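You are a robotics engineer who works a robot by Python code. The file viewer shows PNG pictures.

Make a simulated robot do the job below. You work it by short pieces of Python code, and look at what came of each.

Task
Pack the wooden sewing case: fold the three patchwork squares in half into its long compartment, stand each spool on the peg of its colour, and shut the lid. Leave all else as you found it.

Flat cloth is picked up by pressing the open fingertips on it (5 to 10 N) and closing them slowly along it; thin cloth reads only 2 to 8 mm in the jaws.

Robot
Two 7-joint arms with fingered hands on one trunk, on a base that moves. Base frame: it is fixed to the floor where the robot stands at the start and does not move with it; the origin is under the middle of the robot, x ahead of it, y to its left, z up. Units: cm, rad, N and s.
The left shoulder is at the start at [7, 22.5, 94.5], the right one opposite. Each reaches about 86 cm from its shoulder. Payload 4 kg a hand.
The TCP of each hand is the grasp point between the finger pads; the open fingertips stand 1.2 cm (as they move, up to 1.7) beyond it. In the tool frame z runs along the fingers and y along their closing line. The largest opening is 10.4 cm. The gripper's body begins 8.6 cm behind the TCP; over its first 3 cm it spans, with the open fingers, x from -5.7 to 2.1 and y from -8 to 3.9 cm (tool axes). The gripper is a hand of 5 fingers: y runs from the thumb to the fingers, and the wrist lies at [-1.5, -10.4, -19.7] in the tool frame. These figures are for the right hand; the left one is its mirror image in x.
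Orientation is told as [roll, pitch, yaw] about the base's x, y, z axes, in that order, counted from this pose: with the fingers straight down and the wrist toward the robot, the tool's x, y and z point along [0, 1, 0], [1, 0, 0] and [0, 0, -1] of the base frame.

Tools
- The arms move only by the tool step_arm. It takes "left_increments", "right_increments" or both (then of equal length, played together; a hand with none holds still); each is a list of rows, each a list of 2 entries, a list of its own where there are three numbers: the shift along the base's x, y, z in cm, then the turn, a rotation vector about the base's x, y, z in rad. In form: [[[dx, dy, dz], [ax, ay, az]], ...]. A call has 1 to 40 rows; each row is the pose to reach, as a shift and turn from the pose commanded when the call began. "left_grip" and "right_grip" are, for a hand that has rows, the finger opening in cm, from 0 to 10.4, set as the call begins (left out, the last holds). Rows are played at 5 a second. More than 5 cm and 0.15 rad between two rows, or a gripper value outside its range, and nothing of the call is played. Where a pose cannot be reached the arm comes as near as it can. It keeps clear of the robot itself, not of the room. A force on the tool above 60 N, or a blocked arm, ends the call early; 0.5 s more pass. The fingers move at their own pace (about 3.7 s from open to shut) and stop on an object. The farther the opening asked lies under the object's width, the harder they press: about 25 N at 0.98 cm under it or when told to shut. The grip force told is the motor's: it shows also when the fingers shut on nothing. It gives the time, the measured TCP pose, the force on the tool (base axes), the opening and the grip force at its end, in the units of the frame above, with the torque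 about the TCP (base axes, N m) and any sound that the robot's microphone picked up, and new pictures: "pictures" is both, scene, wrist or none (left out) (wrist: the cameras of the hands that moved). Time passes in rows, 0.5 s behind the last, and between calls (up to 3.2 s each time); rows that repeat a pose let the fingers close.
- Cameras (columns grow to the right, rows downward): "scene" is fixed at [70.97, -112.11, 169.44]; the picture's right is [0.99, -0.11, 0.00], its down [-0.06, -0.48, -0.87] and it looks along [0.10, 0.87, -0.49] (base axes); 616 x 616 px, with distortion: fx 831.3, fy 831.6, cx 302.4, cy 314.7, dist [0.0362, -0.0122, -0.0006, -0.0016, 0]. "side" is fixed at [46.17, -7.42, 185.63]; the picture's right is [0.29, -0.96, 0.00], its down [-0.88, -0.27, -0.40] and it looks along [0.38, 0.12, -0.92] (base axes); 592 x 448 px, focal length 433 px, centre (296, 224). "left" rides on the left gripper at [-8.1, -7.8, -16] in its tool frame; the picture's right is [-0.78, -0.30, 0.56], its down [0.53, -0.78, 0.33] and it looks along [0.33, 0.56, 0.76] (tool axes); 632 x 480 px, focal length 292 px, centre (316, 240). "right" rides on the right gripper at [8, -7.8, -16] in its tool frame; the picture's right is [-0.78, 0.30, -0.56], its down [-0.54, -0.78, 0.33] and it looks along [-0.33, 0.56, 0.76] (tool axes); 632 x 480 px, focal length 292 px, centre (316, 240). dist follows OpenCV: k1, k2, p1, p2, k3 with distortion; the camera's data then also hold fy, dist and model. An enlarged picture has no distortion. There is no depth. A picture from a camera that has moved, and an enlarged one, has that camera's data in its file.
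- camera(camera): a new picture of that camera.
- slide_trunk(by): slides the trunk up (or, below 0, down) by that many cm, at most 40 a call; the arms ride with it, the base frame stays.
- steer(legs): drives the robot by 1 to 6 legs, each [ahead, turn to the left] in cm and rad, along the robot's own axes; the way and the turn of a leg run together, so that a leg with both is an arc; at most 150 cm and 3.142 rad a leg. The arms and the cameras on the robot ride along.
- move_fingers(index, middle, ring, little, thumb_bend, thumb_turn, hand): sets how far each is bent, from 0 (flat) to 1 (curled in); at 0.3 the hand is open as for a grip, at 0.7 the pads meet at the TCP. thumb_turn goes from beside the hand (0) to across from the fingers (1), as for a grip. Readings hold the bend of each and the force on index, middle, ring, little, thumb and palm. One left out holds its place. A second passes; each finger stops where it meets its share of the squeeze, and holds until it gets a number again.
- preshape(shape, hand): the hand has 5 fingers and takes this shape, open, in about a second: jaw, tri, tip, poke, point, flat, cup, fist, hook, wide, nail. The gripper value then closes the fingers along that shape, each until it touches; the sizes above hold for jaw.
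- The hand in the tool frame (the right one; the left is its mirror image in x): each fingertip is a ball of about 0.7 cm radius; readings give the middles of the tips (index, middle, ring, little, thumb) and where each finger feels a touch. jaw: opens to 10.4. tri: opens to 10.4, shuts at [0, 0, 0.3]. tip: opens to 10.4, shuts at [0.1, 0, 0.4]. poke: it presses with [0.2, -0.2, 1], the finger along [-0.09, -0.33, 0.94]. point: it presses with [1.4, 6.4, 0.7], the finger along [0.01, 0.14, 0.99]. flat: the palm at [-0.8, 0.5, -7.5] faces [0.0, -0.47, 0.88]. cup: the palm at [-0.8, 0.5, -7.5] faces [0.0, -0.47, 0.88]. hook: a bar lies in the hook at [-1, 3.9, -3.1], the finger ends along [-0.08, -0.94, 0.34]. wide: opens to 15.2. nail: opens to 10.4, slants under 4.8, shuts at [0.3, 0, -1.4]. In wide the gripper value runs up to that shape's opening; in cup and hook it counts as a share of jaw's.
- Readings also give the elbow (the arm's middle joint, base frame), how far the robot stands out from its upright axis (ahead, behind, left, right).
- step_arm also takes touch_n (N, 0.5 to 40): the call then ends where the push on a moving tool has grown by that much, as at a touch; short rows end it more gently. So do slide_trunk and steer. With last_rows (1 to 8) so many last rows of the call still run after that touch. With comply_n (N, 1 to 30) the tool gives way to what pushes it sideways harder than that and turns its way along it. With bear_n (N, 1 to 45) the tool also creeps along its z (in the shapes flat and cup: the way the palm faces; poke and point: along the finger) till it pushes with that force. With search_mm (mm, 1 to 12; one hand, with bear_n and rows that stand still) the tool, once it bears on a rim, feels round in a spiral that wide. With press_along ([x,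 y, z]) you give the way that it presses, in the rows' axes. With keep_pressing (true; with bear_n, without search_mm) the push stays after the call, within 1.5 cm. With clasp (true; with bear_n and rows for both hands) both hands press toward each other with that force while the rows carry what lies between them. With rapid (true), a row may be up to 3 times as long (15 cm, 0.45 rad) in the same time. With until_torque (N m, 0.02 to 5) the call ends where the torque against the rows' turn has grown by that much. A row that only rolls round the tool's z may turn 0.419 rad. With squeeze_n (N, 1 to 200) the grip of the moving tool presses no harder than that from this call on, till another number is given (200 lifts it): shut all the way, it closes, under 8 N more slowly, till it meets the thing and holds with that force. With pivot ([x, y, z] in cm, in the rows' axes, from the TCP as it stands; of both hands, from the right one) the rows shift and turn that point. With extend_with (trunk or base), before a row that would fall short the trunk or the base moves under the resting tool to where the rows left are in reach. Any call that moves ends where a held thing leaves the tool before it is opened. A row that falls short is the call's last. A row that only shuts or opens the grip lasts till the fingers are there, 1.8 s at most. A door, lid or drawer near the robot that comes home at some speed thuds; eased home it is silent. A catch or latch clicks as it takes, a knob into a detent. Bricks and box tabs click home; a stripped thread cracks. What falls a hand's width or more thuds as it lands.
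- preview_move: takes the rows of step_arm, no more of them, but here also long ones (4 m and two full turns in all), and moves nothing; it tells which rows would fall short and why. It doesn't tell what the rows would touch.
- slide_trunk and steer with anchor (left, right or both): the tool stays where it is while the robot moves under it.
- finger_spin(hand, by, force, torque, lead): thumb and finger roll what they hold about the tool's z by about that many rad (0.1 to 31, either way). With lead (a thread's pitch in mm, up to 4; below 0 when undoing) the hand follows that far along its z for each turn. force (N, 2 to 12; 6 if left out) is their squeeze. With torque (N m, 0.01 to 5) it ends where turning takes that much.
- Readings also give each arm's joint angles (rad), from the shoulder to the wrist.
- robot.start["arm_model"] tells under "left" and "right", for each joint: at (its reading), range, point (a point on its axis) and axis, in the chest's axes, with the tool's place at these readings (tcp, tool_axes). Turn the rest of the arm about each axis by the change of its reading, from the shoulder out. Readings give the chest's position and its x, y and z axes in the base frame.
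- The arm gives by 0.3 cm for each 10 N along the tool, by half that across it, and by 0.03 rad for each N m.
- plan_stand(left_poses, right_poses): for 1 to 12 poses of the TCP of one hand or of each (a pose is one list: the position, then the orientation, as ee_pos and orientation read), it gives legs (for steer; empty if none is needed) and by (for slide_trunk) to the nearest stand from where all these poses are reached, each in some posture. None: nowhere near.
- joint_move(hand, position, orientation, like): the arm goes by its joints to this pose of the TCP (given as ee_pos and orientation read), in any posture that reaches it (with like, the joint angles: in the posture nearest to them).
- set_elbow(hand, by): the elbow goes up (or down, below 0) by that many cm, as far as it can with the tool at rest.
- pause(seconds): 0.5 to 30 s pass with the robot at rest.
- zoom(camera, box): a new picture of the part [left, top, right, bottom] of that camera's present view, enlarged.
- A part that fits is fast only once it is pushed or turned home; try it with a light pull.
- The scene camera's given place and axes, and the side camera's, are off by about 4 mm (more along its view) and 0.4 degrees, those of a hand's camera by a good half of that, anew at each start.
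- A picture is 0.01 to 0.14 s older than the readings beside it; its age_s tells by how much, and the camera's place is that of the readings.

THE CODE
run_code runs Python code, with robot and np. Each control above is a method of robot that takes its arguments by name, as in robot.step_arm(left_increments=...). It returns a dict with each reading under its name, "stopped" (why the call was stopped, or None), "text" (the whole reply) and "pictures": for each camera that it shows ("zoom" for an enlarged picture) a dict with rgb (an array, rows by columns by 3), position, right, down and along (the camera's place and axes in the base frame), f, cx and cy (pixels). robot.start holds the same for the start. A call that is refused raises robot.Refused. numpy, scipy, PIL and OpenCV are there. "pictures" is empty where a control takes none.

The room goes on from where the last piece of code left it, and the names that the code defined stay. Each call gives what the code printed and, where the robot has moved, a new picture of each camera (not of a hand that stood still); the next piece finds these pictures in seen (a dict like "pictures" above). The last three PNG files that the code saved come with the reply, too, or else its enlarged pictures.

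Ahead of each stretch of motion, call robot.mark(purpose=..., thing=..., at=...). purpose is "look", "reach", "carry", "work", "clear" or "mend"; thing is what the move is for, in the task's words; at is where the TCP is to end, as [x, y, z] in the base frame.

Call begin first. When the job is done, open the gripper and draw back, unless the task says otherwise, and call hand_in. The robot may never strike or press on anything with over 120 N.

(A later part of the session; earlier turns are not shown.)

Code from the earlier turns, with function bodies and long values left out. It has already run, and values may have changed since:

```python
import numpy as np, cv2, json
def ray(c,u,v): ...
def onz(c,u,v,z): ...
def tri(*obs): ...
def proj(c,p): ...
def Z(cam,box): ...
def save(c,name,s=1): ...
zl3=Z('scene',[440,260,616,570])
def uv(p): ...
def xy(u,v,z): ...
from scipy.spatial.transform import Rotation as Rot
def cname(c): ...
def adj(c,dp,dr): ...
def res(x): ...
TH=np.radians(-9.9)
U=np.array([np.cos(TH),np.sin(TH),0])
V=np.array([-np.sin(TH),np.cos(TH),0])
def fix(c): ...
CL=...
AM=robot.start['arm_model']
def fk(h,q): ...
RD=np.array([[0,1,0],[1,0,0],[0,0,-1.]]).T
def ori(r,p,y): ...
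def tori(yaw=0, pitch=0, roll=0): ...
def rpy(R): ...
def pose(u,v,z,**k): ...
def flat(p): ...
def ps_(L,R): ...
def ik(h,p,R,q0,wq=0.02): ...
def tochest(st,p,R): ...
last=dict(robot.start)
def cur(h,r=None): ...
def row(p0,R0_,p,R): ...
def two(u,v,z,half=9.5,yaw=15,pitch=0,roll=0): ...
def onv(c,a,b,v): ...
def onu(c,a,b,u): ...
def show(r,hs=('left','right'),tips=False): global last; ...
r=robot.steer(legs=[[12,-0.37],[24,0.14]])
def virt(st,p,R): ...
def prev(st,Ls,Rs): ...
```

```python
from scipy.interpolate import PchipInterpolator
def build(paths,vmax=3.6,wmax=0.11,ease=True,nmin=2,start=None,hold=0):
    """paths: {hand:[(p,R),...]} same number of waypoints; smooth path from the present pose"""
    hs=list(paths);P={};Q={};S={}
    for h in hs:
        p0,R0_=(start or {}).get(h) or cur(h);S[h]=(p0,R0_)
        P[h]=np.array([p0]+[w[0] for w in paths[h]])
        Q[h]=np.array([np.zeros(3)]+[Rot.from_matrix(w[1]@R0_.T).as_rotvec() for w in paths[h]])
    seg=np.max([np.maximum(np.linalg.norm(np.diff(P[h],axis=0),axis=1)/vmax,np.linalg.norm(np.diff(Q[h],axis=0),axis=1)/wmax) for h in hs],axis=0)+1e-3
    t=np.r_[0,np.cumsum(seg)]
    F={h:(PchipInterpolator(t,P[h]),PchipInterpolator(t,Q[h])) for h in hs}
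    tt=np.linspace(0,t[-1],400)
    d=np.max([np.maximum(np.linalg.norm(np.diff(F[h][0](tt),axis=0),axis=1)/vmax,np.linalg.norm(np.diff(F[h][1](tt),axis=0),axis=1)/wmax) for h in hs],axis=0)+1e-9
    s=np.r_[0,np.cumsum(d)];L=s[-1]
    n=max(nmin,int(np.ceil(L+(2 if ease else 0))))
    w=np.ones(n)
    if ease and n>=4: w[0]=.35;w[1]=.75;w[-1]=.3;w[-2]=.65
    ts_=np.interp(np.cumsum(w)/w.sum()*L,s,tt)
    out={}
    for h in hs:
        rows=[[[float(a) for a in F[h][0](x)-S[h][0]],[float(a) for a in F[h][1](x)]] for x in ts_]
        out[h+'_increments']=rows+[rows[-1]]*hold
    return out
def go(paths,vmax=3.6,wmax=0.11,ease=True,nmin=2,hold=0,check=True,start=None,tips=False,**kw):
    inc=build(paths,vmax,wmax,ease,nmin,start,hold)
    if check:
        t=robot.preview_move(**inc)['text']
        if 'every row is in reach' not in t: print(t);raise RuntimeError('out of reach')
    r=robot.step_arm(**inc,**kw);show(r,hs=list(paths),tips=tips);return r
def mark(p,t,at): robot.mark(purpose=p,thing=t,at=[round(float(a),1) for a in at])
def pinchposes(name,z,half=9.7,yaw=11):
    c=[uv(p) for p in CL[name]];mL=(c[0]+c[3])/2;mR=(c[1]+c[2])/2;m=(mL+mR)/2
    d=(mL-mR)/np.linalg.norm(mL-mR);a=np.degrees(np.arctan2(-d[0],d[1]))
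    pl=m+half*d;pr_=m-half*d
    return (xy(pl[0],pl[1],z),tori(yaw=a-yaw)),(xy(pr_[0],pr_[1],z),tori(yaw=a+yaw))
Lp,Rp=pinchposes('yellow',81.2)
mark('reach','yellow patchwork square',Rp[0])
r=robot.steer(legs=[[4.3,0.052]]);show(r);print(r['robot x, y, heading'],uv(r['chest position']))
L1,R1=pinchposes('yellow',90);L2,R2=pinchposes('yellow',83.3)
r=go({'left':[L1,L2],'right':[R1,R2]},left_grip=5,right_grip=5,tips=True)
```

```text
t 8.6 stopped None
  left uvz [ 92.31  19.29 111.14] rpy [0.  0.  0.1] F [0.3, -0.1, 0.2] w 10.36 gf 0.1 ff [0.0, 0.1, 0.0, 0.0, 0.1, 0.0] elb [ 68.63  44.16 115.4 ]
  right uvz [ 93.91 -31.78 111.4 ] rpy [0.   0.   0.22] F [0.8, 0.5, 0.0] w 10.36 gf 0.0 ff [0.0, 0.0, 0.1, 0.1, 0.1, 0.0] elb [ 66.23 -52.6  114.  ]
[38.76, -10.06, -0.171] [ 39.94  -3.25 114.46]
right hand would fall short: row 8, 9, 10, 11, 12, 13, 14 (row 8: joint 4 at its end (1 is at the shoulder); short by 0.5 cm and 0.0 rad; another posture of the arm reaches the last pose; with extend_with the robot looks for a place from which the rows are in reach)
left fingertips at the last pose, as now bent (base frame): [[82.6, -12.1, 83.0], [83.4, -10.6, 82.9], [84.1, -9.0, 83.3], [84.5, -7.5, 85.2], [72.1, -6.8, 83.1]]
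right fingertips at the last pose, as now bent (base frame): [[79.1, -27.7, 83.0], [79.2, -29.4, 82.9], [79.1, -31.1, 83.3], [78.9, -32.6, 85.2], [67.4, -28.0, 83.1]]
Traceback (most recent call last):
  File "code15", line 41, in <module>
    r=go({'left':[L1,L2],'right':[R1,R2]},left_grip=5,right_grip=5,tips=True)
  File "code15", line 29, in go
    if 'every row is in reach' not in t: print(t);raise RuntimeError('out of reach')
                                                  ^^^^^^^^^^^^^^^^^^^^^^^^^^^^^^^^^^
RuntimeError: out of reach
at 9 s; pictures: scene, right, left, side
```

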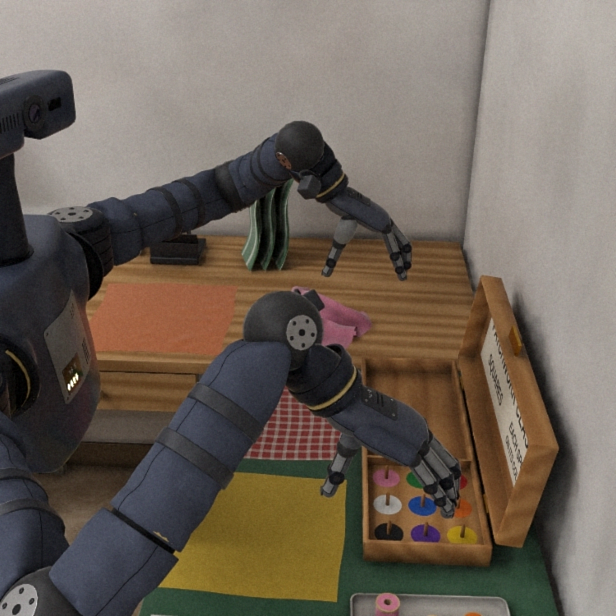

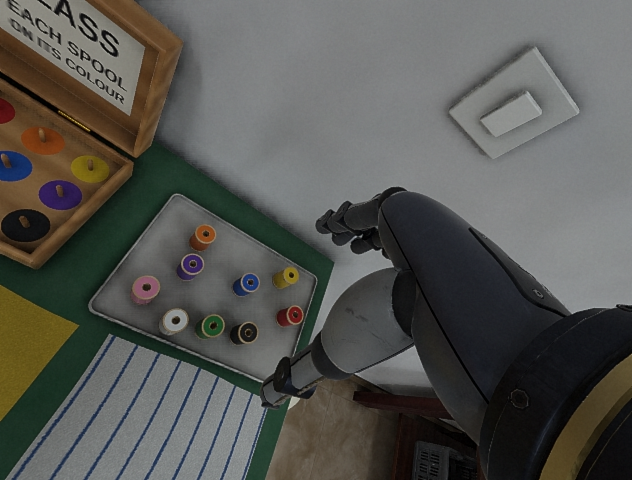

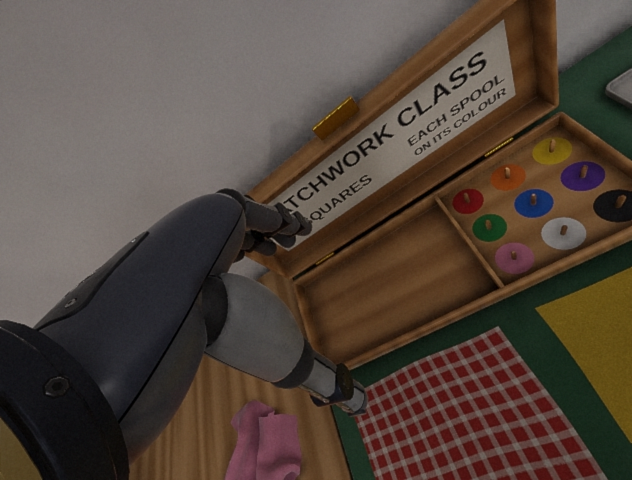

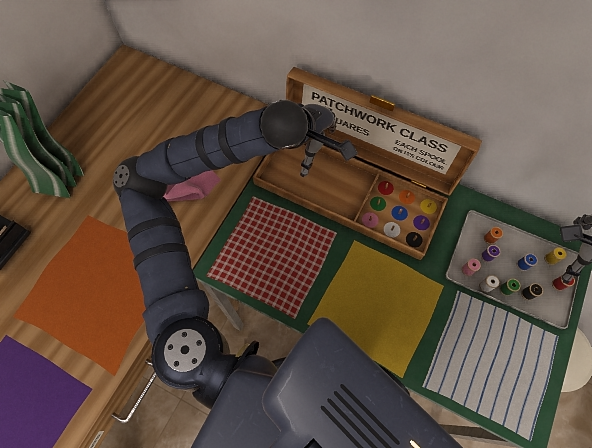

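```python
r2_sp=Z('right',[125,210,315,355]);l2_peg=Z('left',[440,130,632,285]);r2_peg=Z('right',[0,95,150,255])
def sh(w,du=0,dv=0,dz=0): return (w[0]+xy(du,dv,dz),w[1])
def test(paths,**k):
    inc=build(paths,**k);t=robot.preview_move(**inc)['text'];print(len(list(inc.values())[0]),'rows:','\n'.join(l for l in t.split('\n') if 'fingertips' not in l))
for du in (2,4):
    test({'left':[sh(Lp,du+1,0,11),sh(Lp,0,0,2.1),Lp,sh(Lp,du,0,9),sh(Lp,du+2,4,15)],'right':[sh(Rp,du+1,0,11),sh(Rp,0,0,2.1),Rp,sh(Rp,du,0,9),sh(Rp,du+2,4,15)]})
for q4 in (2.3,2.4,2.513):
    q=np.array(AM['right']['at']);q[3]=q4;pts=fk('right',q)[2];print(q4,np.linalg.norm(pts[5]-pts[1]))
```

```text
19 rows: right hand would fall short: row 11 (row 11: joint 4 at its end (1 is at the shoulder); short by 1.2 cm and 0.0 rad; another posture of the arm reaches the last pose; with extend_with the robot looks for a place from which the rows are in reach)
19 rows: every row is in reach
2.3 29.850238557873176
2.4 26.98388515981656
2.513 23.666687883733555
at 9 s; pictures: scene, side, 065_zoom.png, 066_zoom.png, 067_zoom.png
```

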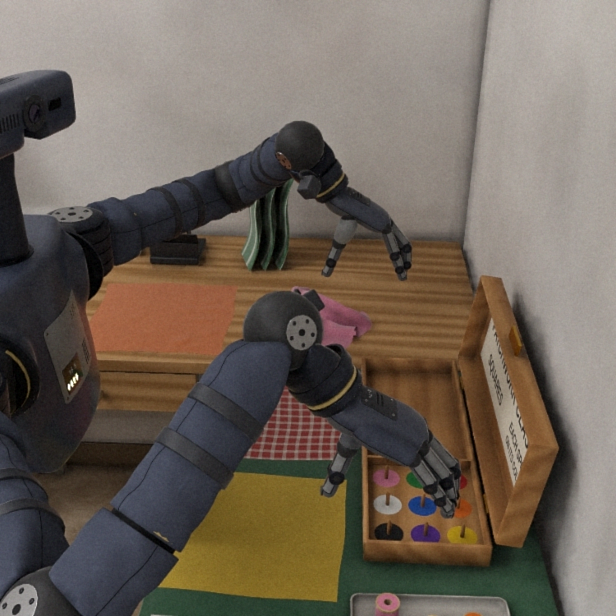

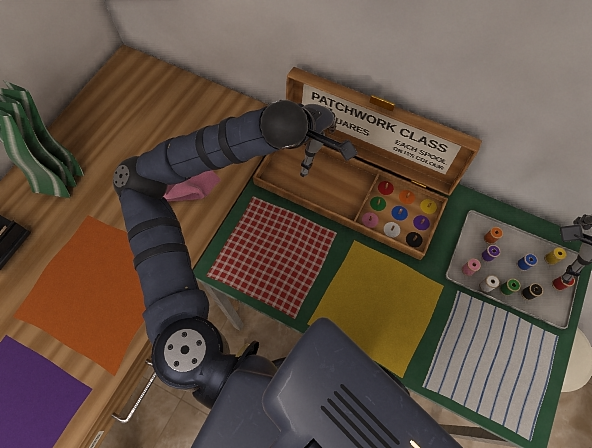

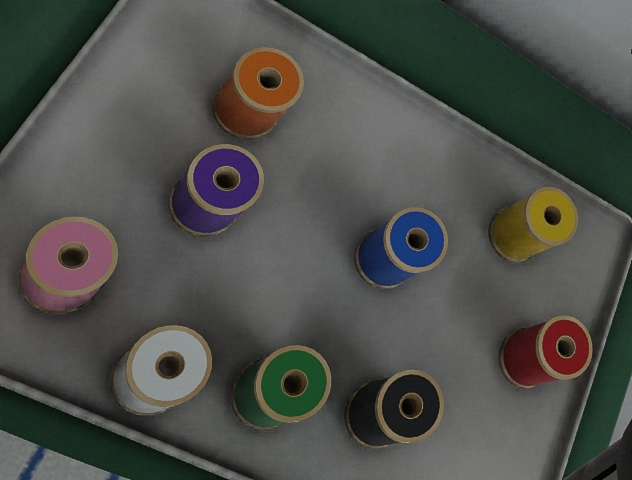

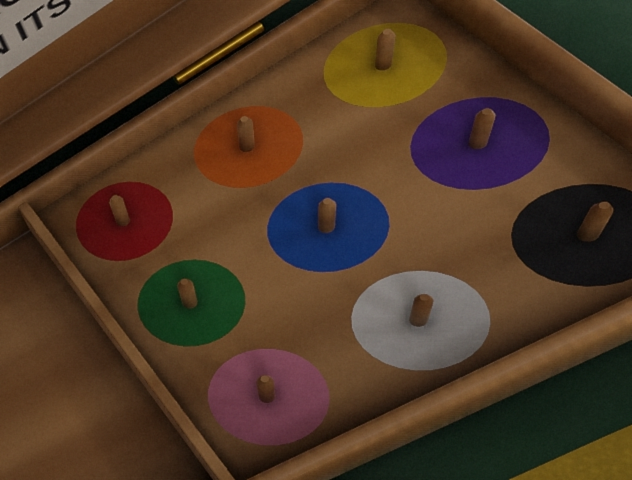

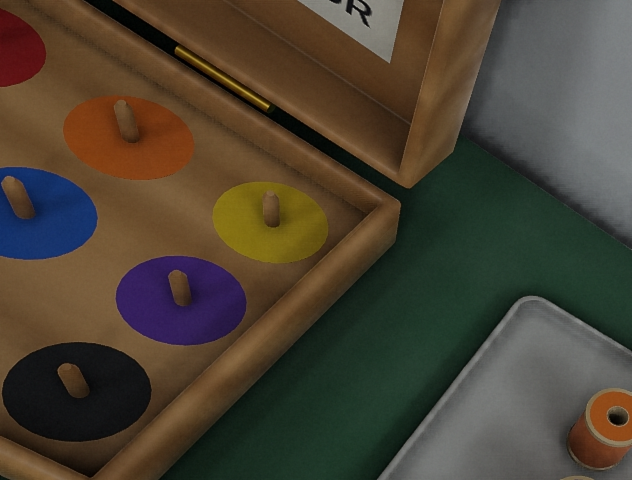

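```python
mark('reach','yellow patchwork square',Rp[0])
r=go({'left':[sh(Lp,5.5,0,11),sh(Lp,0,0,1.6)],'right':[sh(Rp,5.5,0,11),sh(Rp,0,0,1.6)]},left_grip=5,right_grip=5,tips=True)
```

```text
t 11.9 stopped None
  left uvz [77.93  4.23 82.75] rpy [  0.23  -0.11 -13.59] F [2.1, -1.9, 1.1] w 4.97 gf 0.1 ff [0.0, 0.0, 0.0, 0.1, 0.1, 0.0] elb [ 69.41  39.12 100.4 ]
    tips [[-0.64, 3.2, 0.41], [1.15, 3.31, 0.39], [2.76, 3.23, 0.07], [4.17, 3.53, -1.15], [-0.03, -3.25, 0.29]] q [1.009, 0.7, -1.525, 2.409, 0.405, -1.569, 1.4]
  right uvz [ 77.   -15.13  82.8 ] rpy [0.   0.11 8.12] F [0.4, 1.4, -0.4] w 4.93 gf 0.1 ff [0.1, 0.0, 0.0, 0.0, 0.1, 0.0] elb [ 65.49 -48.97 100.  ]
    tips [[0.58, 3.24, 0.38], [-1.11, 3.16, 0.38], [-2.68, 3.31, 0.0], [-4.23, 3.54, -1.23], [-0.02, -3.26, 0.33]] q [0.89, 0.843, -1.426, 2.489, 0.365, -1.587, 1.395]
at 12 s; pictures: scene, right, left, side
```

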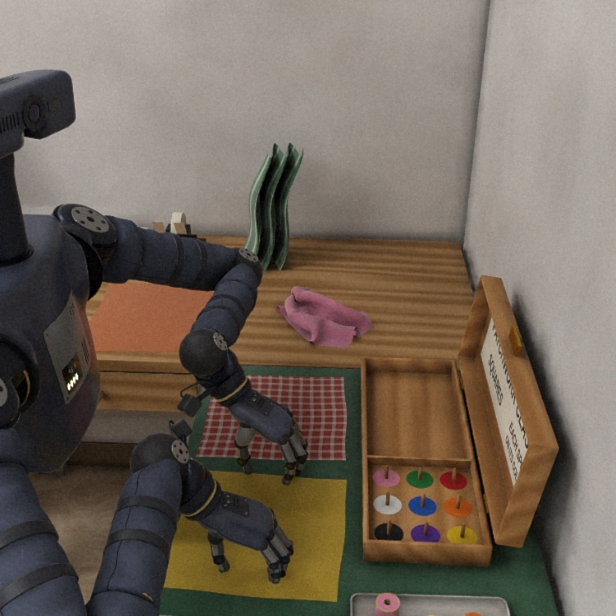

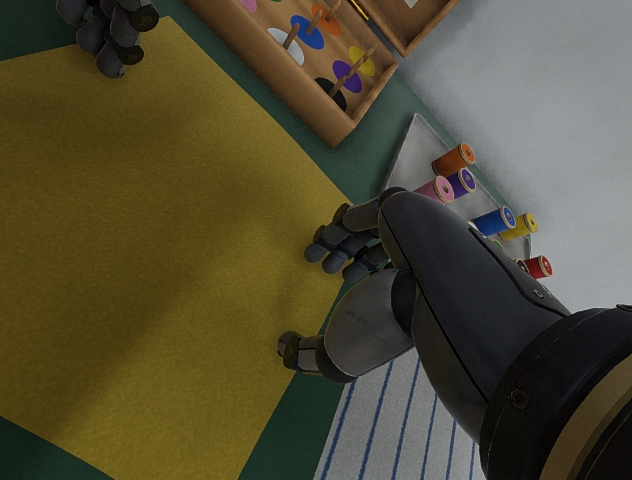

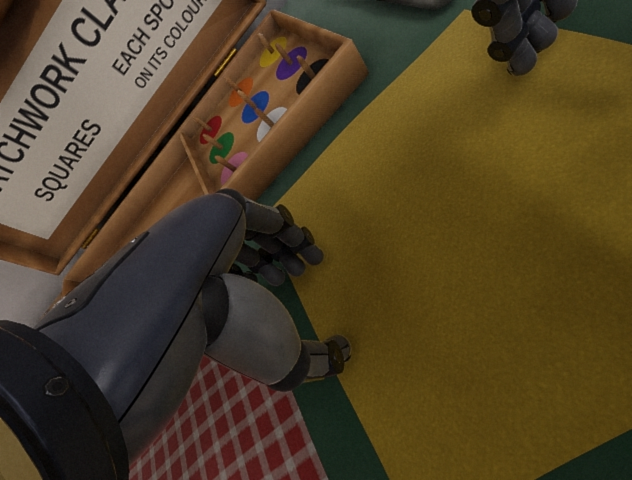

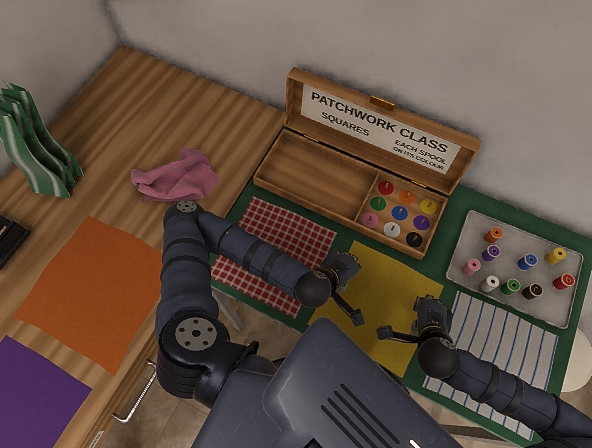

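```python
still=lambda n:[[[0,0,0],[0,0,0]]]*n
mark('work','yellow patchwork square',Rp[0])
r=robot.step_arm(left_increments=still(7),right_increments=still(7),bear_n=7);show(r,tips=True);print(r['text'][:300])
```

```text
t 13.6 stopped None
  left uvz [77.91  4.22 82.  ] rpy [  0.23  -0.11 -13.59] F [1.6, 0.2, 0.8] w 4.97 gf 0.1 ff [0.0, 0.0, 0.0, 0.1, 0.0, 0.0] elb [ 69.11  39.06 100.1 ]
    tips [[-0.64, 3.2, 0.41], [1.15, 3.31, 0.39], [2.76, 3.23, 0.07], [4.17, 3.53, -1.15], [-0.03, -3.25, 0.29]] q [0.991, 0.7, -1.538, 2.393, 0.38, -1.553, 1.398]
  right uvz [ 77.05 -15.11  81.2 ] rpy [ 0.   -0.17  8.12] F [3.1, 0.4, 9.8] w 4.97 gf 0.0 ff [0.6, 0.0, 0.0, 0.0, 0.1, 0.0] elb [ 64.9  -49.07  99.3 ]
    tips [[0.58, 3.24, 0.38], [-1.11, 3.16, 0.38], [-2.68, 3.31, 0.0], [-4.23, 3.54, -1.23], [-0.02, -3.26, 0.33]] q [0.853, 0.845, -1.45, 2.459, 0.305, -1.548, 1.395]
time: 13.6
left_ee_pos: [77.48, -9.24, 82.0]
left_orientation: [0.004, -0.002, -0.41]
left_force: [1.6, 0.2, 0.8]
left_mean force: [0.35, -0.43, 1.87]
left_moment: [-0.06, 0.15, -0.36]
left_grip_width: 4.97
left_gripper_force: 0.1
left_shape: jaw
left_bend: [0.51, 0.5, 0.51, 0.51, 0.51, 1.0]
left_fi
at 14 s; pictures: scene, right, left, side
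```

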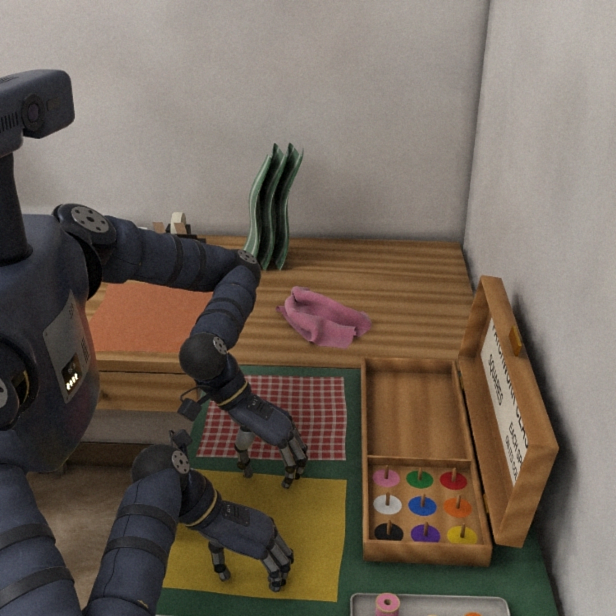

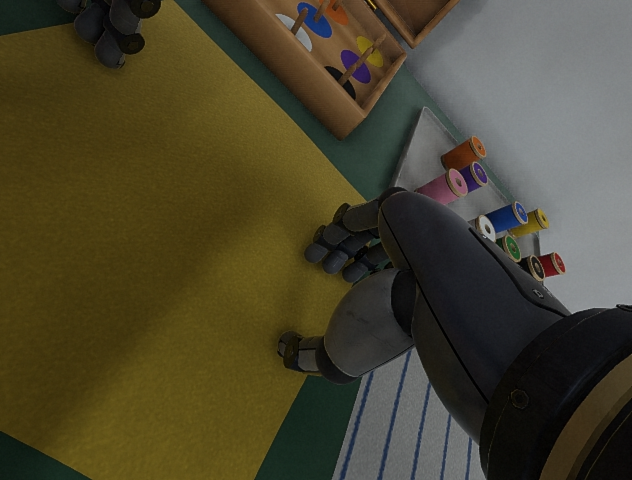

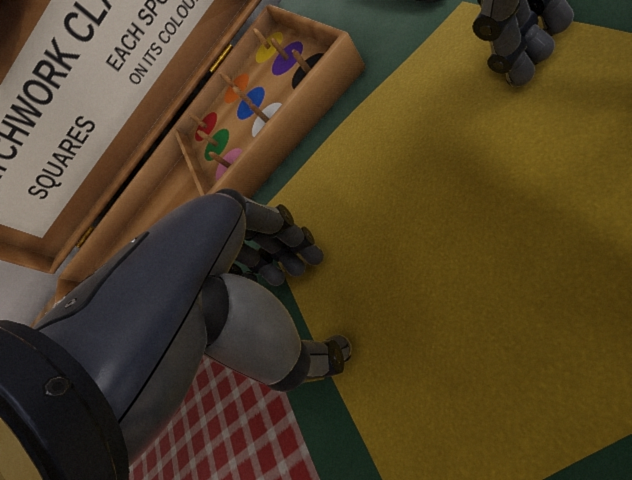

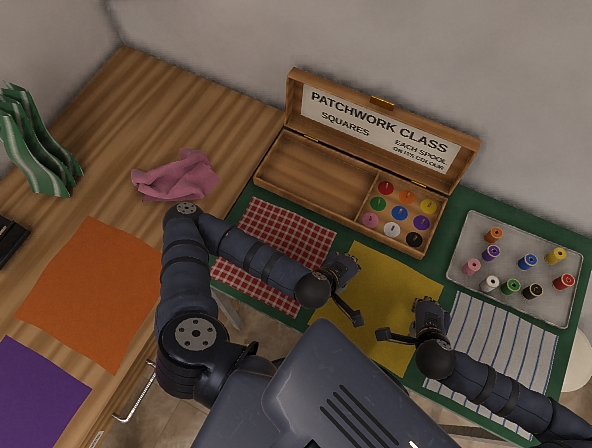

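```python
r=robot.step_arm(left_increments=[[[0,0,-0.5],[0,0,0]]]*6,bear_n=7);show(r,tips=True);print(r['left_mean force'],r.get('right_mean force'))
```

```text
t 15.3 stopped None
  left uvz [77.93  4.21 81.21] rpy [  0.11  -0.4  -13.59] F [1.8, 0.0, 9.8] w 5.0 gf 0.1 ff [0.0, 0.0, 0.1, 0.0, 1.1, 0.0] elb [68.8  39.11 99.7 ]
    tips [[-0.64, 3.2, 0.41], [1.11, 3.22, 0.48], [2.76, 3.23, 0.07], [4.17, 3.53, -1.15], [-0.01, -3.25, 0.31]] q [0.974, 0.702, -1.548, 2.381, 0.351, -1.536, 1.4]
  right uvz [ 77.05 -15.12  81.21] rpy [ 0.   -0.11  8.12] F [3.6, 1.4, 10.8] w 5.0 gf 0.1 ff [0.1, 0.0, 0.0, 0.1, 0.1, 0.1] elb [ 64.9  -49.07  99.3 ]
    tips [[0.58, 3.24, 0.38], [-1.11, 3.16, 0.38], [-2.68, 3.31, 0.0], [-4.23, 3.54, -1.23], [-0.02, -3.26, 0.33]] q [0.855, 0.845, -1.449, 2.457, 0.311, -1.548, 1.393]
[1.69, 0.82, 5.49] [3.32, 0.77, 10.23]
at 15 s; pictures: scene, left, side
```

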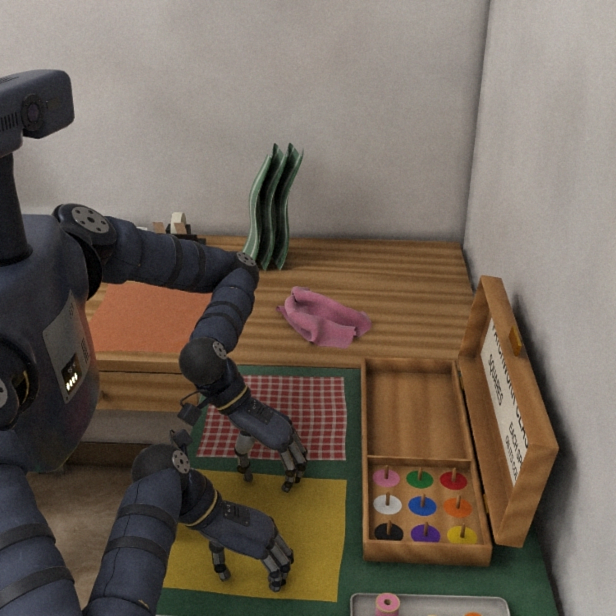

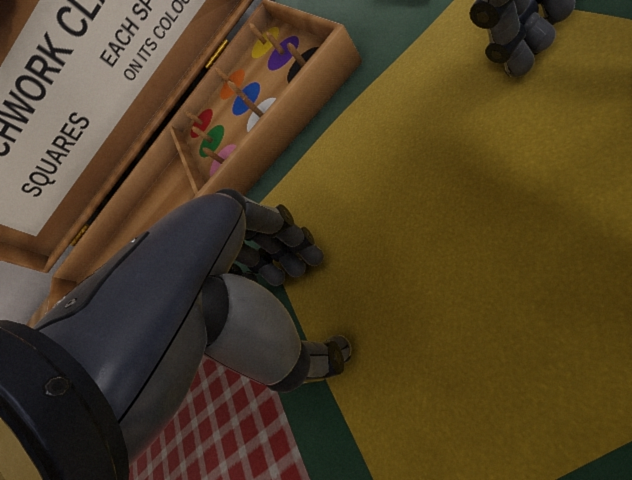

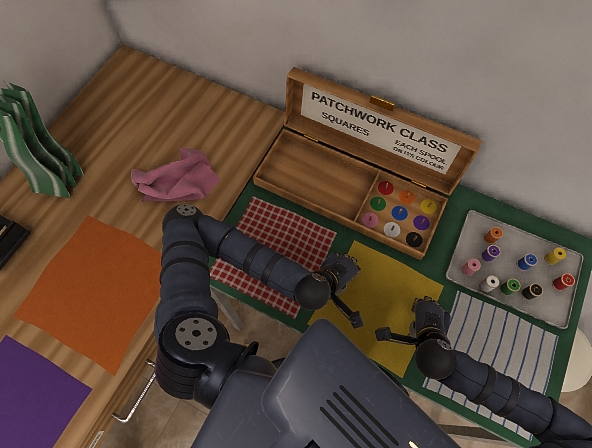

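```python
r=robot.step_arm(left_increments=still(11),right_increments=still(11),bear_n=7,left_grip=0,right_grip=0);show(r,tips=True)
a=Z('scene',[140,420,360,616]);b=Z('right',[200,180,420,400]);c=Z('left',[212,180,432,400])
```

```text
t 18.4 stopped stopped in row 1 (left hand): the held thing left the tool; the commanded pose is now the measured one
  left uvz [77.98  4.31 81.2 ] rpy [ -0.    -0.11 -13.48] F [2.1, 2.0, 4.3] w 0.0 gf 0.1 ff [0.1, 0.0, 0.0, 0.0, 0.0, 0.0] elb [68.78 39.21 99.7 ]
    tips [[-0.63, 1.39, 0.35], [1.13, -0.29, 0.33], [2.8, 0.08, 0.01], [4.29, 0.24, -1.13], [-0.18, -0.1, 0.18]] q [0.974, 0.707, -1.543, 2.381, 0.36, -1.532, 1.396]
  right uvz [ 77.05 -15.11  81.15] rpy [-0.11 -0.11  8.12] F [-0.8, -0.6, 3.9] w 0.24 gf 24.8 ff [0.1, 0.1, 0.0, 0.0, 0.1, 0.0] elb [ 64.89 -48.97  99.2 ]
    tips [[0.7, 1.07, 0.33], [-0.99, -0.32, 0.16], [-2.82, 0.13, 0.04], [-4.37, 0.36, -1.21], [0.31, 0.08, -0.25]] q [0.852, 0.845, -1.447, 2.457, 0.307, -1.55, 1.391]
at 19 s; pictures: scene, right, left, side, 079_zoom.png, 080_zoom.png, 081_zoom.png
```

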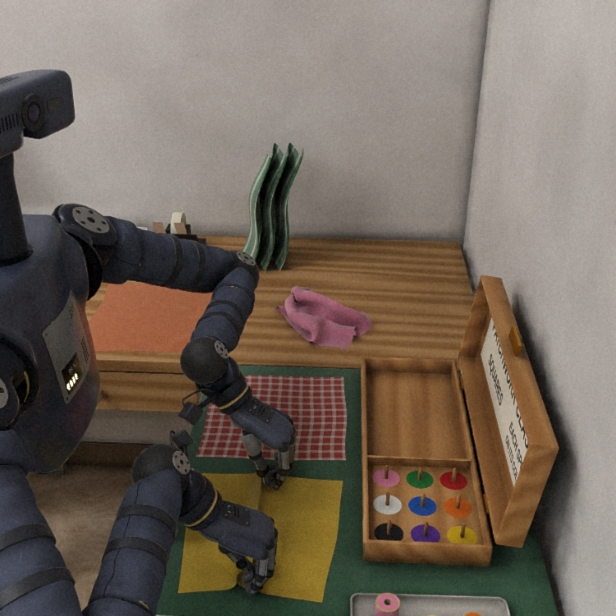

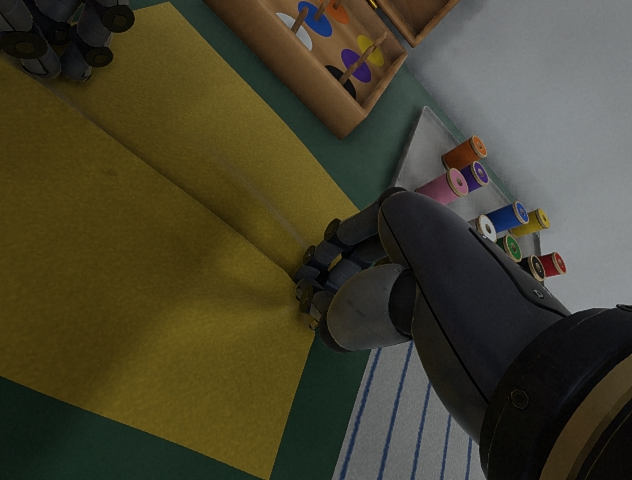

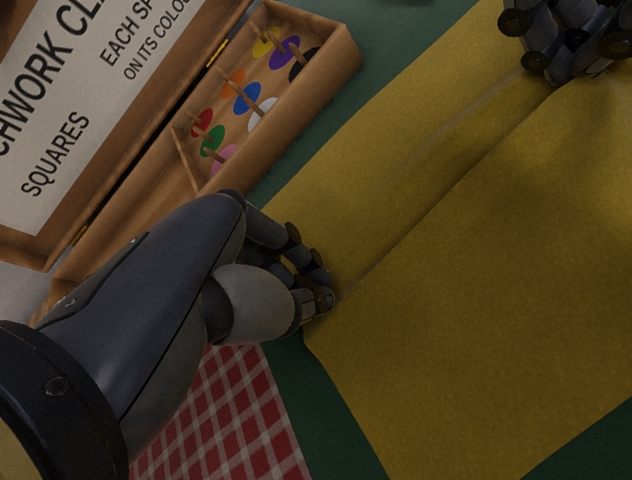

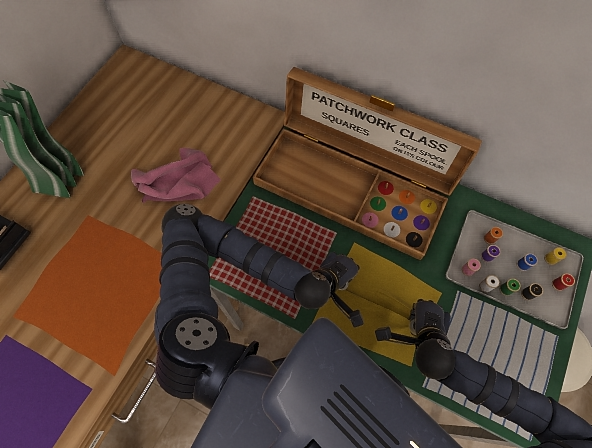

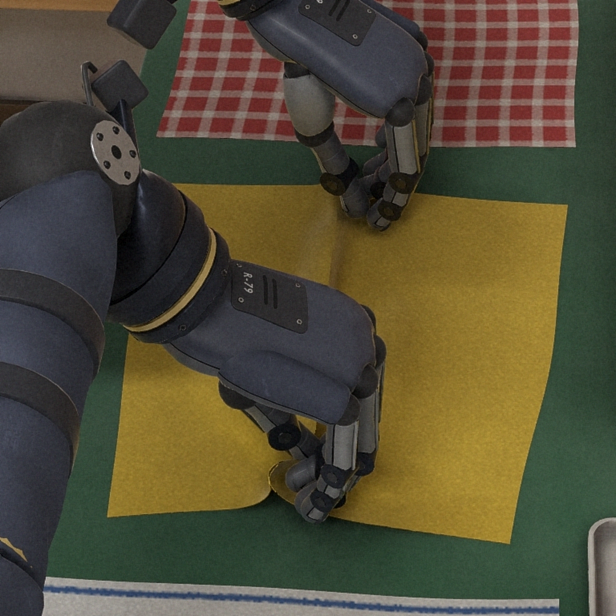

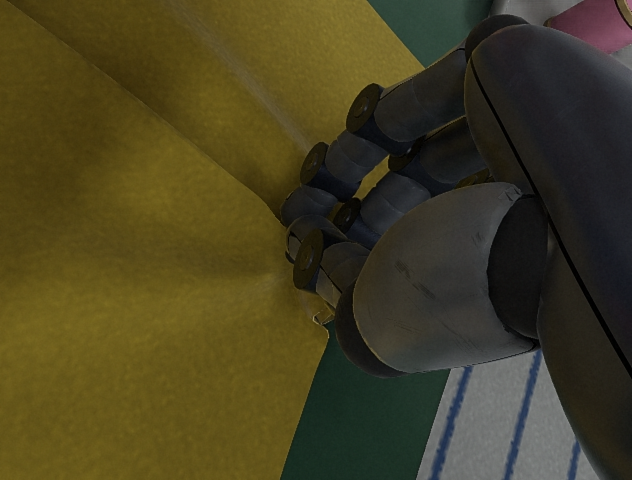

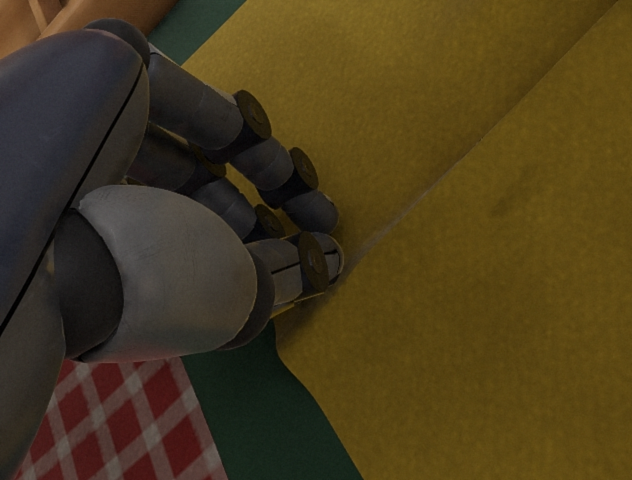

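```python
fa=fix(a)
print('FL',uv(onz(fa,568,206,80)),'FR',uv(onz(fa,511,543,80)),'NR',uv(onz(fa,107,517,80)),'ridgeR',uv(onz(fa,270,490,80.5)))
d=Z('side',[295,230,465,385]);e=Z('scene',[200,450,320,520]);f=Z('left',[270,240,632,480])
print(r['text'])
```

```text
FL [90.02  6.03 80.  ] FR [ 87.57 -18.76  80.  ] NR [ 67.69 -18.27  80.  ] ridgeR [ 75.55 -16.56  80.5 ]
time: 18.4
left_ee_pos: [77.56, -9.16, 81.2]
left_orientation: [0.0, -0.002, -0.408]
left_force: [2.1, 2.0, 4.3]
left_moment: [-0.07, -0.08, -0.16]
left_grip_width: 0.0
left_gripper_force: 0.1
left_shape: jaw
left_bend: [0.65, 0.72, 0.72, 0.72, 0.7, 1.0]
left_finger forces: [0.1, 0.0, 0.0, 0.0, 0.0, 0.0]
left_fingertips: [[-0.63, 1.39, 0.35], [1.13, -0.29, 0.33], [2.8, 0.08, 0.01], [4.29, 0.24, -1.13], [-0.18, -0.1, 0.18]]
left_joint angles: [0.974, 0.707, -1.543, 2.381, 0.36, -1.532, 1.396]
left_elbow: [74.5, 26.8, 99.7]
right_ee_pos: [73.31, -28.13, 81.15]
right_orientation: [-0.002, -0.002, -0.031]
right_force: [-0.8, -0.6, 3.9]
right_moment: [-0.03, -0.08, 0.0]
right_grip_width: 0.24
right_gripper_force: 24.8
right_shape: jaw
right_bend: [0.68, 0.73, 0.71, 0.71, 0.69, 1.0]
right_finger forces: [0.1, 0.1, 0.0, 0.0, 0.1, 0.0]
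right_fingertips: [[0.7, 1.07, 0.33], [-0.99, -0.32, 0.16], [-2.82, 0.13, 0.04], [-4.37, 0.36, -1.21], [0.31, 0.08, -0.25]]
right_joint angles: [0.852, 0.845, -1.447, 2.457, 0.307, -1.55, 1.391]
right_elbow: [55.5, -59.4, 99.2]
left joints allow a turn about the tool's z of: [4.538, -0.524]
right joints allow a turn about the tool's z of: [0.524, -4.712]
trunk travel left (down, up): [-64.0, 30.0]
robot x, y, heading: [38.74, -10.05, -0.171]
stands out: [43.0, 27.0, 49.0, 52.0]
chest position: [38.8, -10.03, 114.48]
chest axes: [[0.9855, -0.1697, 0.0005], [0.1697, 0.9855, -0.0001], [-0.0005, 0.0002, 1.0]]
stopped in row 1 (left hand): the held thing left the tool; the commanded pose is now the measured one
at 21 s; pictures: 083_zoom.png, 084_zoom.png, 085_zoom.png
```

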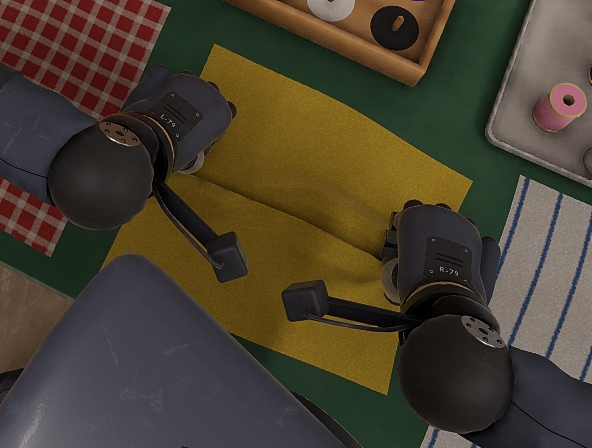

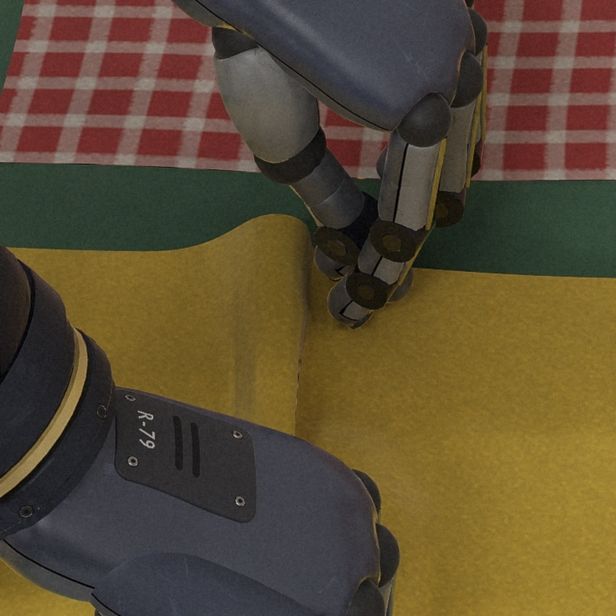

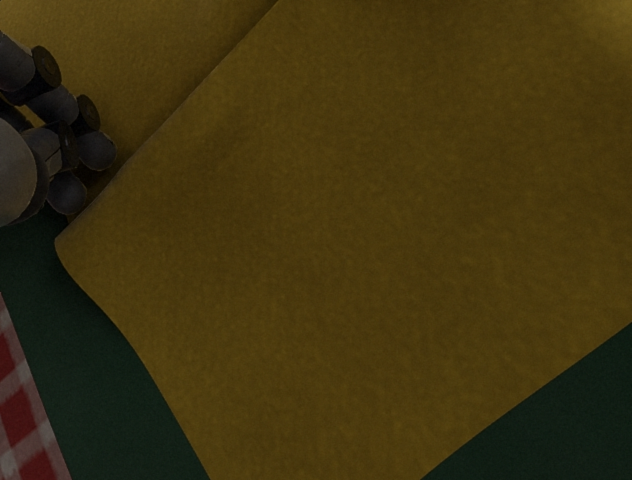

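```python
fe=fix(e);fd=fix(d)
print('side: FL',uv(onz(fd,215,44,80)),'FR',uv(onz(fd,472,182,80)),'NR',uv(onz(fd,387,394,80)))
for p in [(20,249),(185,250),(230,230),(275,213),(300,218),(312,240),(420,269),(610,277)]: print(p,uv(onv(fe,*p,6.6)),uv(onz(fe,*p,80)))
print('ridge base far',[uv(onz(fe,*p,80)) for p in [(306,300),(298,400)]])
print('left edge',[uv(onz(f,*p,80)) for p in [(209,478),(120,330)]],'near edge',[uv(onz(f,*p,80)) for p in [(422,478),(630,322)]])
print('crest',tri((f,55,242),(fe,280,213)),uv(tri((f,55,242),(fe,280,213))[0]))
g=robot.camera(camera='right')['pictures']['right'];save(g,'g.png')
g2=Z('scene',[200,530,320,616])
```

```text
side: FL [88.95  6.39 80.  ] FR [ 87.4  -18.48  80.  ] NR [ 67.74 -18.25  80.  ]
(20, 249) [67.27  6.6  80.05] [67.26  6.66 80.  ]
(185, 250) [72.57  6.6  80.26] [72.52  6.91 80.  ]
(230, 230) [74.04  6.6  81.15] [73.84  7.96 80.  ]
(275, 213) [75.49  6.6  81.9 ] [75.19  8.88 80.  ]
(300, 218) [76.28  6.6  81.74] [76.02  8.68 80.  ]
(312, 240) [76.64  6.6  80.86] [76.52  7.62 80.  ]
(420, 269) [80.06  6.6  79.84] [80.07  6.42 80.  ]
(610, 277) [86.1   6.6  79.81] [86.1   6.38 80.  ]
ridge base far [array([76.61,  4.75, 80.  ]), array([76.82,  0.18, 80.  ])]
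left edge [array([68.34,  7.19, 80.  ]), array([72.92,  7.44, 80.  ])] near edge [array([65.99,  2.28, 80.  ]), array([66.2 , -3.54, 80.  ])]
crest (array([75.8 , -6.37, 82.02]), [0.23, 0.23]) [75.77  6.76 82.02]
at 23 s; pictures: g.png
```

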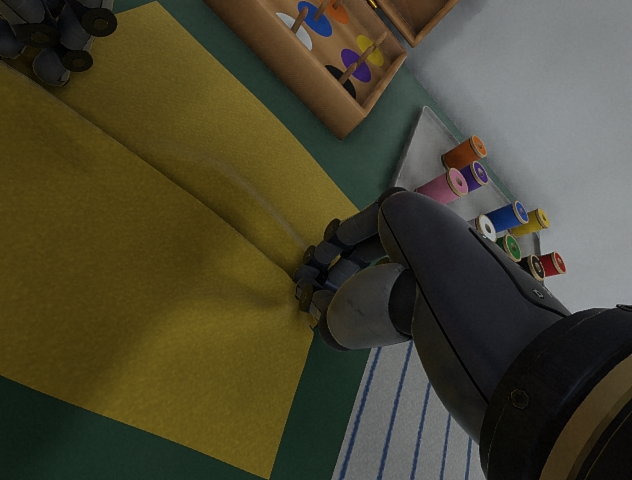

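```python
mark('mend','yellow patchwork square',xy(77.4,3.8,81.2))
p,R=cur('left')
r=go({'left':[(p+[0,0,2.2],R),(xy(77.4,3.8,84.0),R)]},vmax=1.5,hold=5,left_grip=5.6,tips=True)
e=Z('scene',[180,440,360,616]);fe=fix(e)
```

```text
t 25.2 stopped None
  left uvz [77.36  3.77 83.85] rpy [  0.11   0.11 -13.59] F [0.3, 0.8, 0.0] w 5.49 gf 0.0 ff [0.0, 0.1, 0.0, 0.0, 0.0, 0.0] elb [ 69.82  38.48 100.3 ]
    tips [[-0.59, 3.48, 0.44], [1.11, 3.48, 0.32], [2.82, 3.63, 0.0], [4.36, 3.63, -1.19], [0.05, -3.53, 0.32]] q [1.009, 0.677, -1.497, 2.429, 0.429, -1.616, 1.4]
at 25 s; pictures: scene, left, side, 090_zoom.png
```

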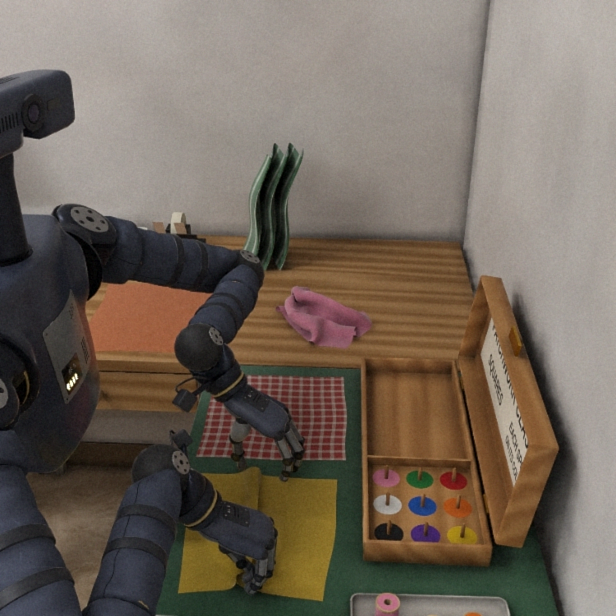

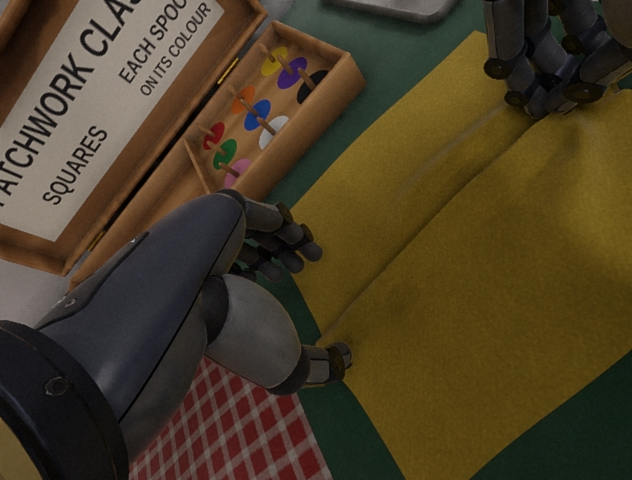

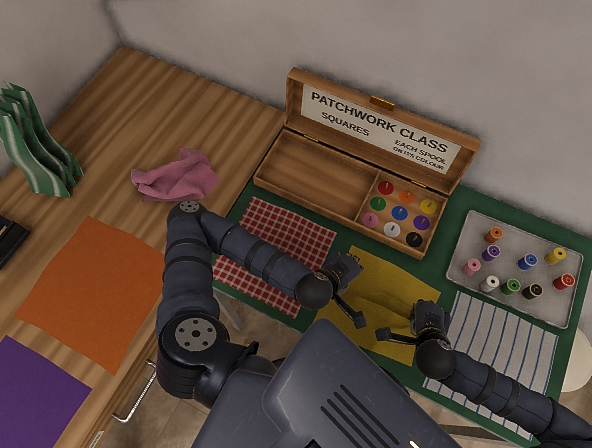

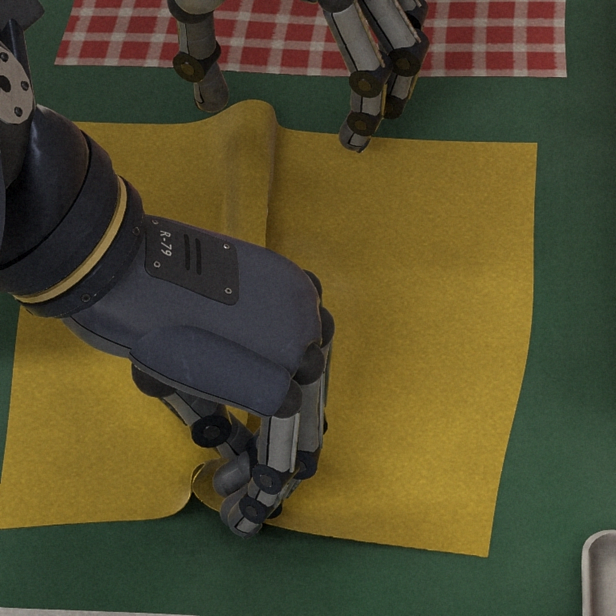

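```python
mark('mend','yellow patchwork square',xy(77.4,3.8,81.2))
p,R=cur('left');dz=81.35-p[2]
rows=[[[0,0,dz*k],[0,0,0]] for k in (.35,.7,.9,1,1,1,1)]
r=robot.step_arm(left_increments=rows,bear_n=8);show(r,tips=True)
r=robot.step_arm(left_increments=still(12),bear_n=8,left_grip=0,squeeze_n=7);show(r,tips=True)
e=Z('scene',[180,440,360,616]);fe=fix(e);c=Z('left',[212,180,432,400])
```

```text
t 27.1 stopped None
  left uvz [77.35  3.75 81.23] rpy [ -0.    -0.11 -13.59] F [0.1, -1.8, 2.6] w 5.53 gf 0.0 ff [0.0, 0.0, 0.0, 0.0, 0.0, 0.0] elb [68.87 38.72 99.1 ]
    tips [[-0.59, 3.48, 0.44], [1.11, 3.48, 0.32], [2.82, 3.63, 0.0], [4.36, 3.63, -1.19], [0.05, -3.53, 0.32]] q [0.956, 0.684, -1.538, 2.389, 0.344, -1.562, 1.4]
  right uvz [ 77.03 -15.16  81.17] rpy [ 0.   -0.11  8.12] F [1.2, -2.3, 4.1] w 0.17 gf 24.9 ff [0.0, 0.0, 0.0, 0.0, 0.1, 0.0] elb [ 64.8  -49.09  99.3 ]
    tips [[0.69, 1.12, 0.45], [-0.92, -0.33, 0.21], [-2.78, -0.06, 0.0], [-4.23, 0.18, -1.22], [0.46, 0.21, -0.23]] q [0.852, 0.845, -1.447, 2.459, 0.307, -1.55, 1.393]
t 31.8 stopped None
  left uvz [77.52  3.7  81.22] rpy [ -0.11  -0.52 -13.48] F [3.1, -0.2, 7.8] w 0.8 gf 7.1 ff [0.1, 0.0, 0.0, 0.1, 0.0, 0.0] elb [68.77 38.7  99.  ]
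    tips [[-0.59, 1.5, 0.48], [1.1, 0.32, 0.31], [2.76, 0.52, 0.16], [4.23, 0.68, -1.19], [-0.11, -0.57, -0.06]] q [0.951, 0.686, -1.536, 2.388, 0.335, -1.559, 1.4]
  right uvz [ 77.03 -15.15  81.17] rpy [ 0.   -0.11  8.12] F [-0.7, -2.6, 3.7] w 0.17 gf 24.7 ff [0.2, 0.0, 0.0, 0.0, 0.0, 0.0] elb [ 64.8  -49.09  99.3 ]
    tips [[0.69, 1.12, 0.45], [-0.92, -0.33, 0.21], [-2.78, -0.06, 0.0], [-4.23, 0.18, -1.22], [0.46, 0.21, -0.23]] q [0.852, 0.845, -1.445, 2.459, 0.307, -1.55, 1.393]
at 32 s; pictures: scene, left, side, 094_zoom.png, 095_zoom.png
```

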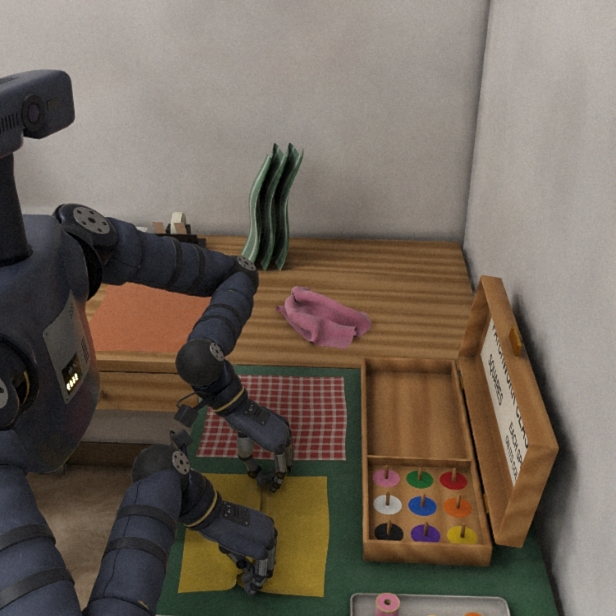

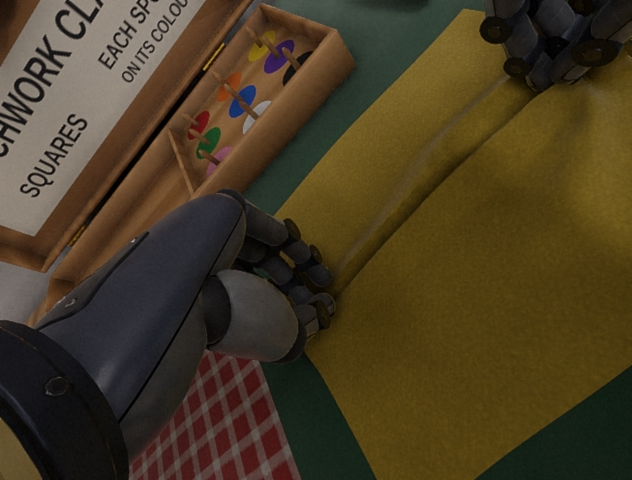

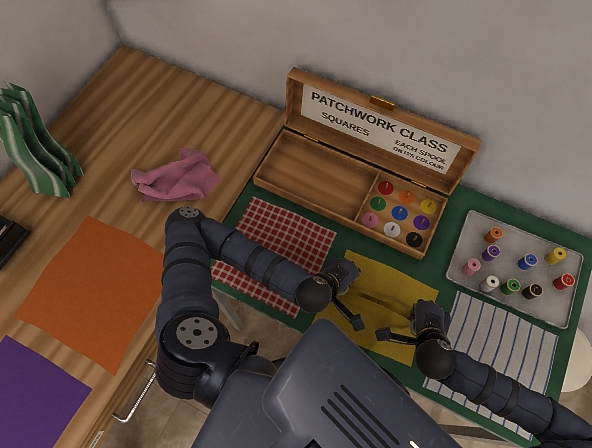

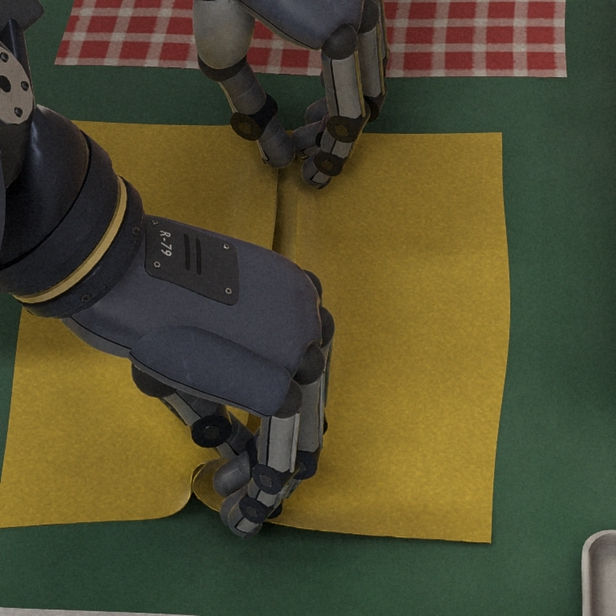

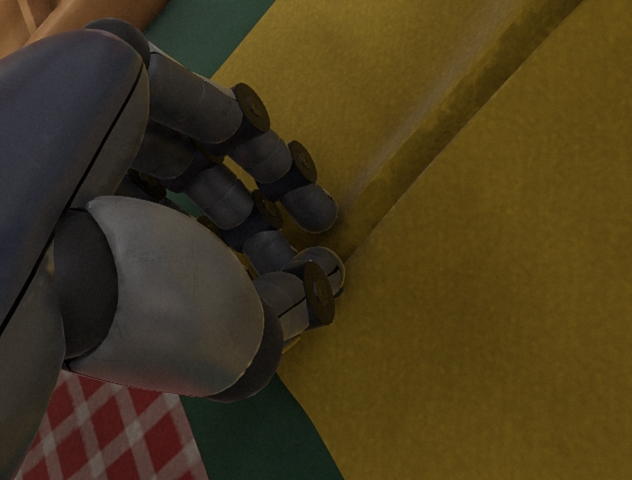

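```python
g1=Z('right',[0,0,160,120]);g2=Z('left',[460,0,632,130]);g3=Z('scene',[215,545,295,616])
```

```text
at 32 s; pictures: 097_zoom.png, 098_zoom.png, 099_zoom.png
```

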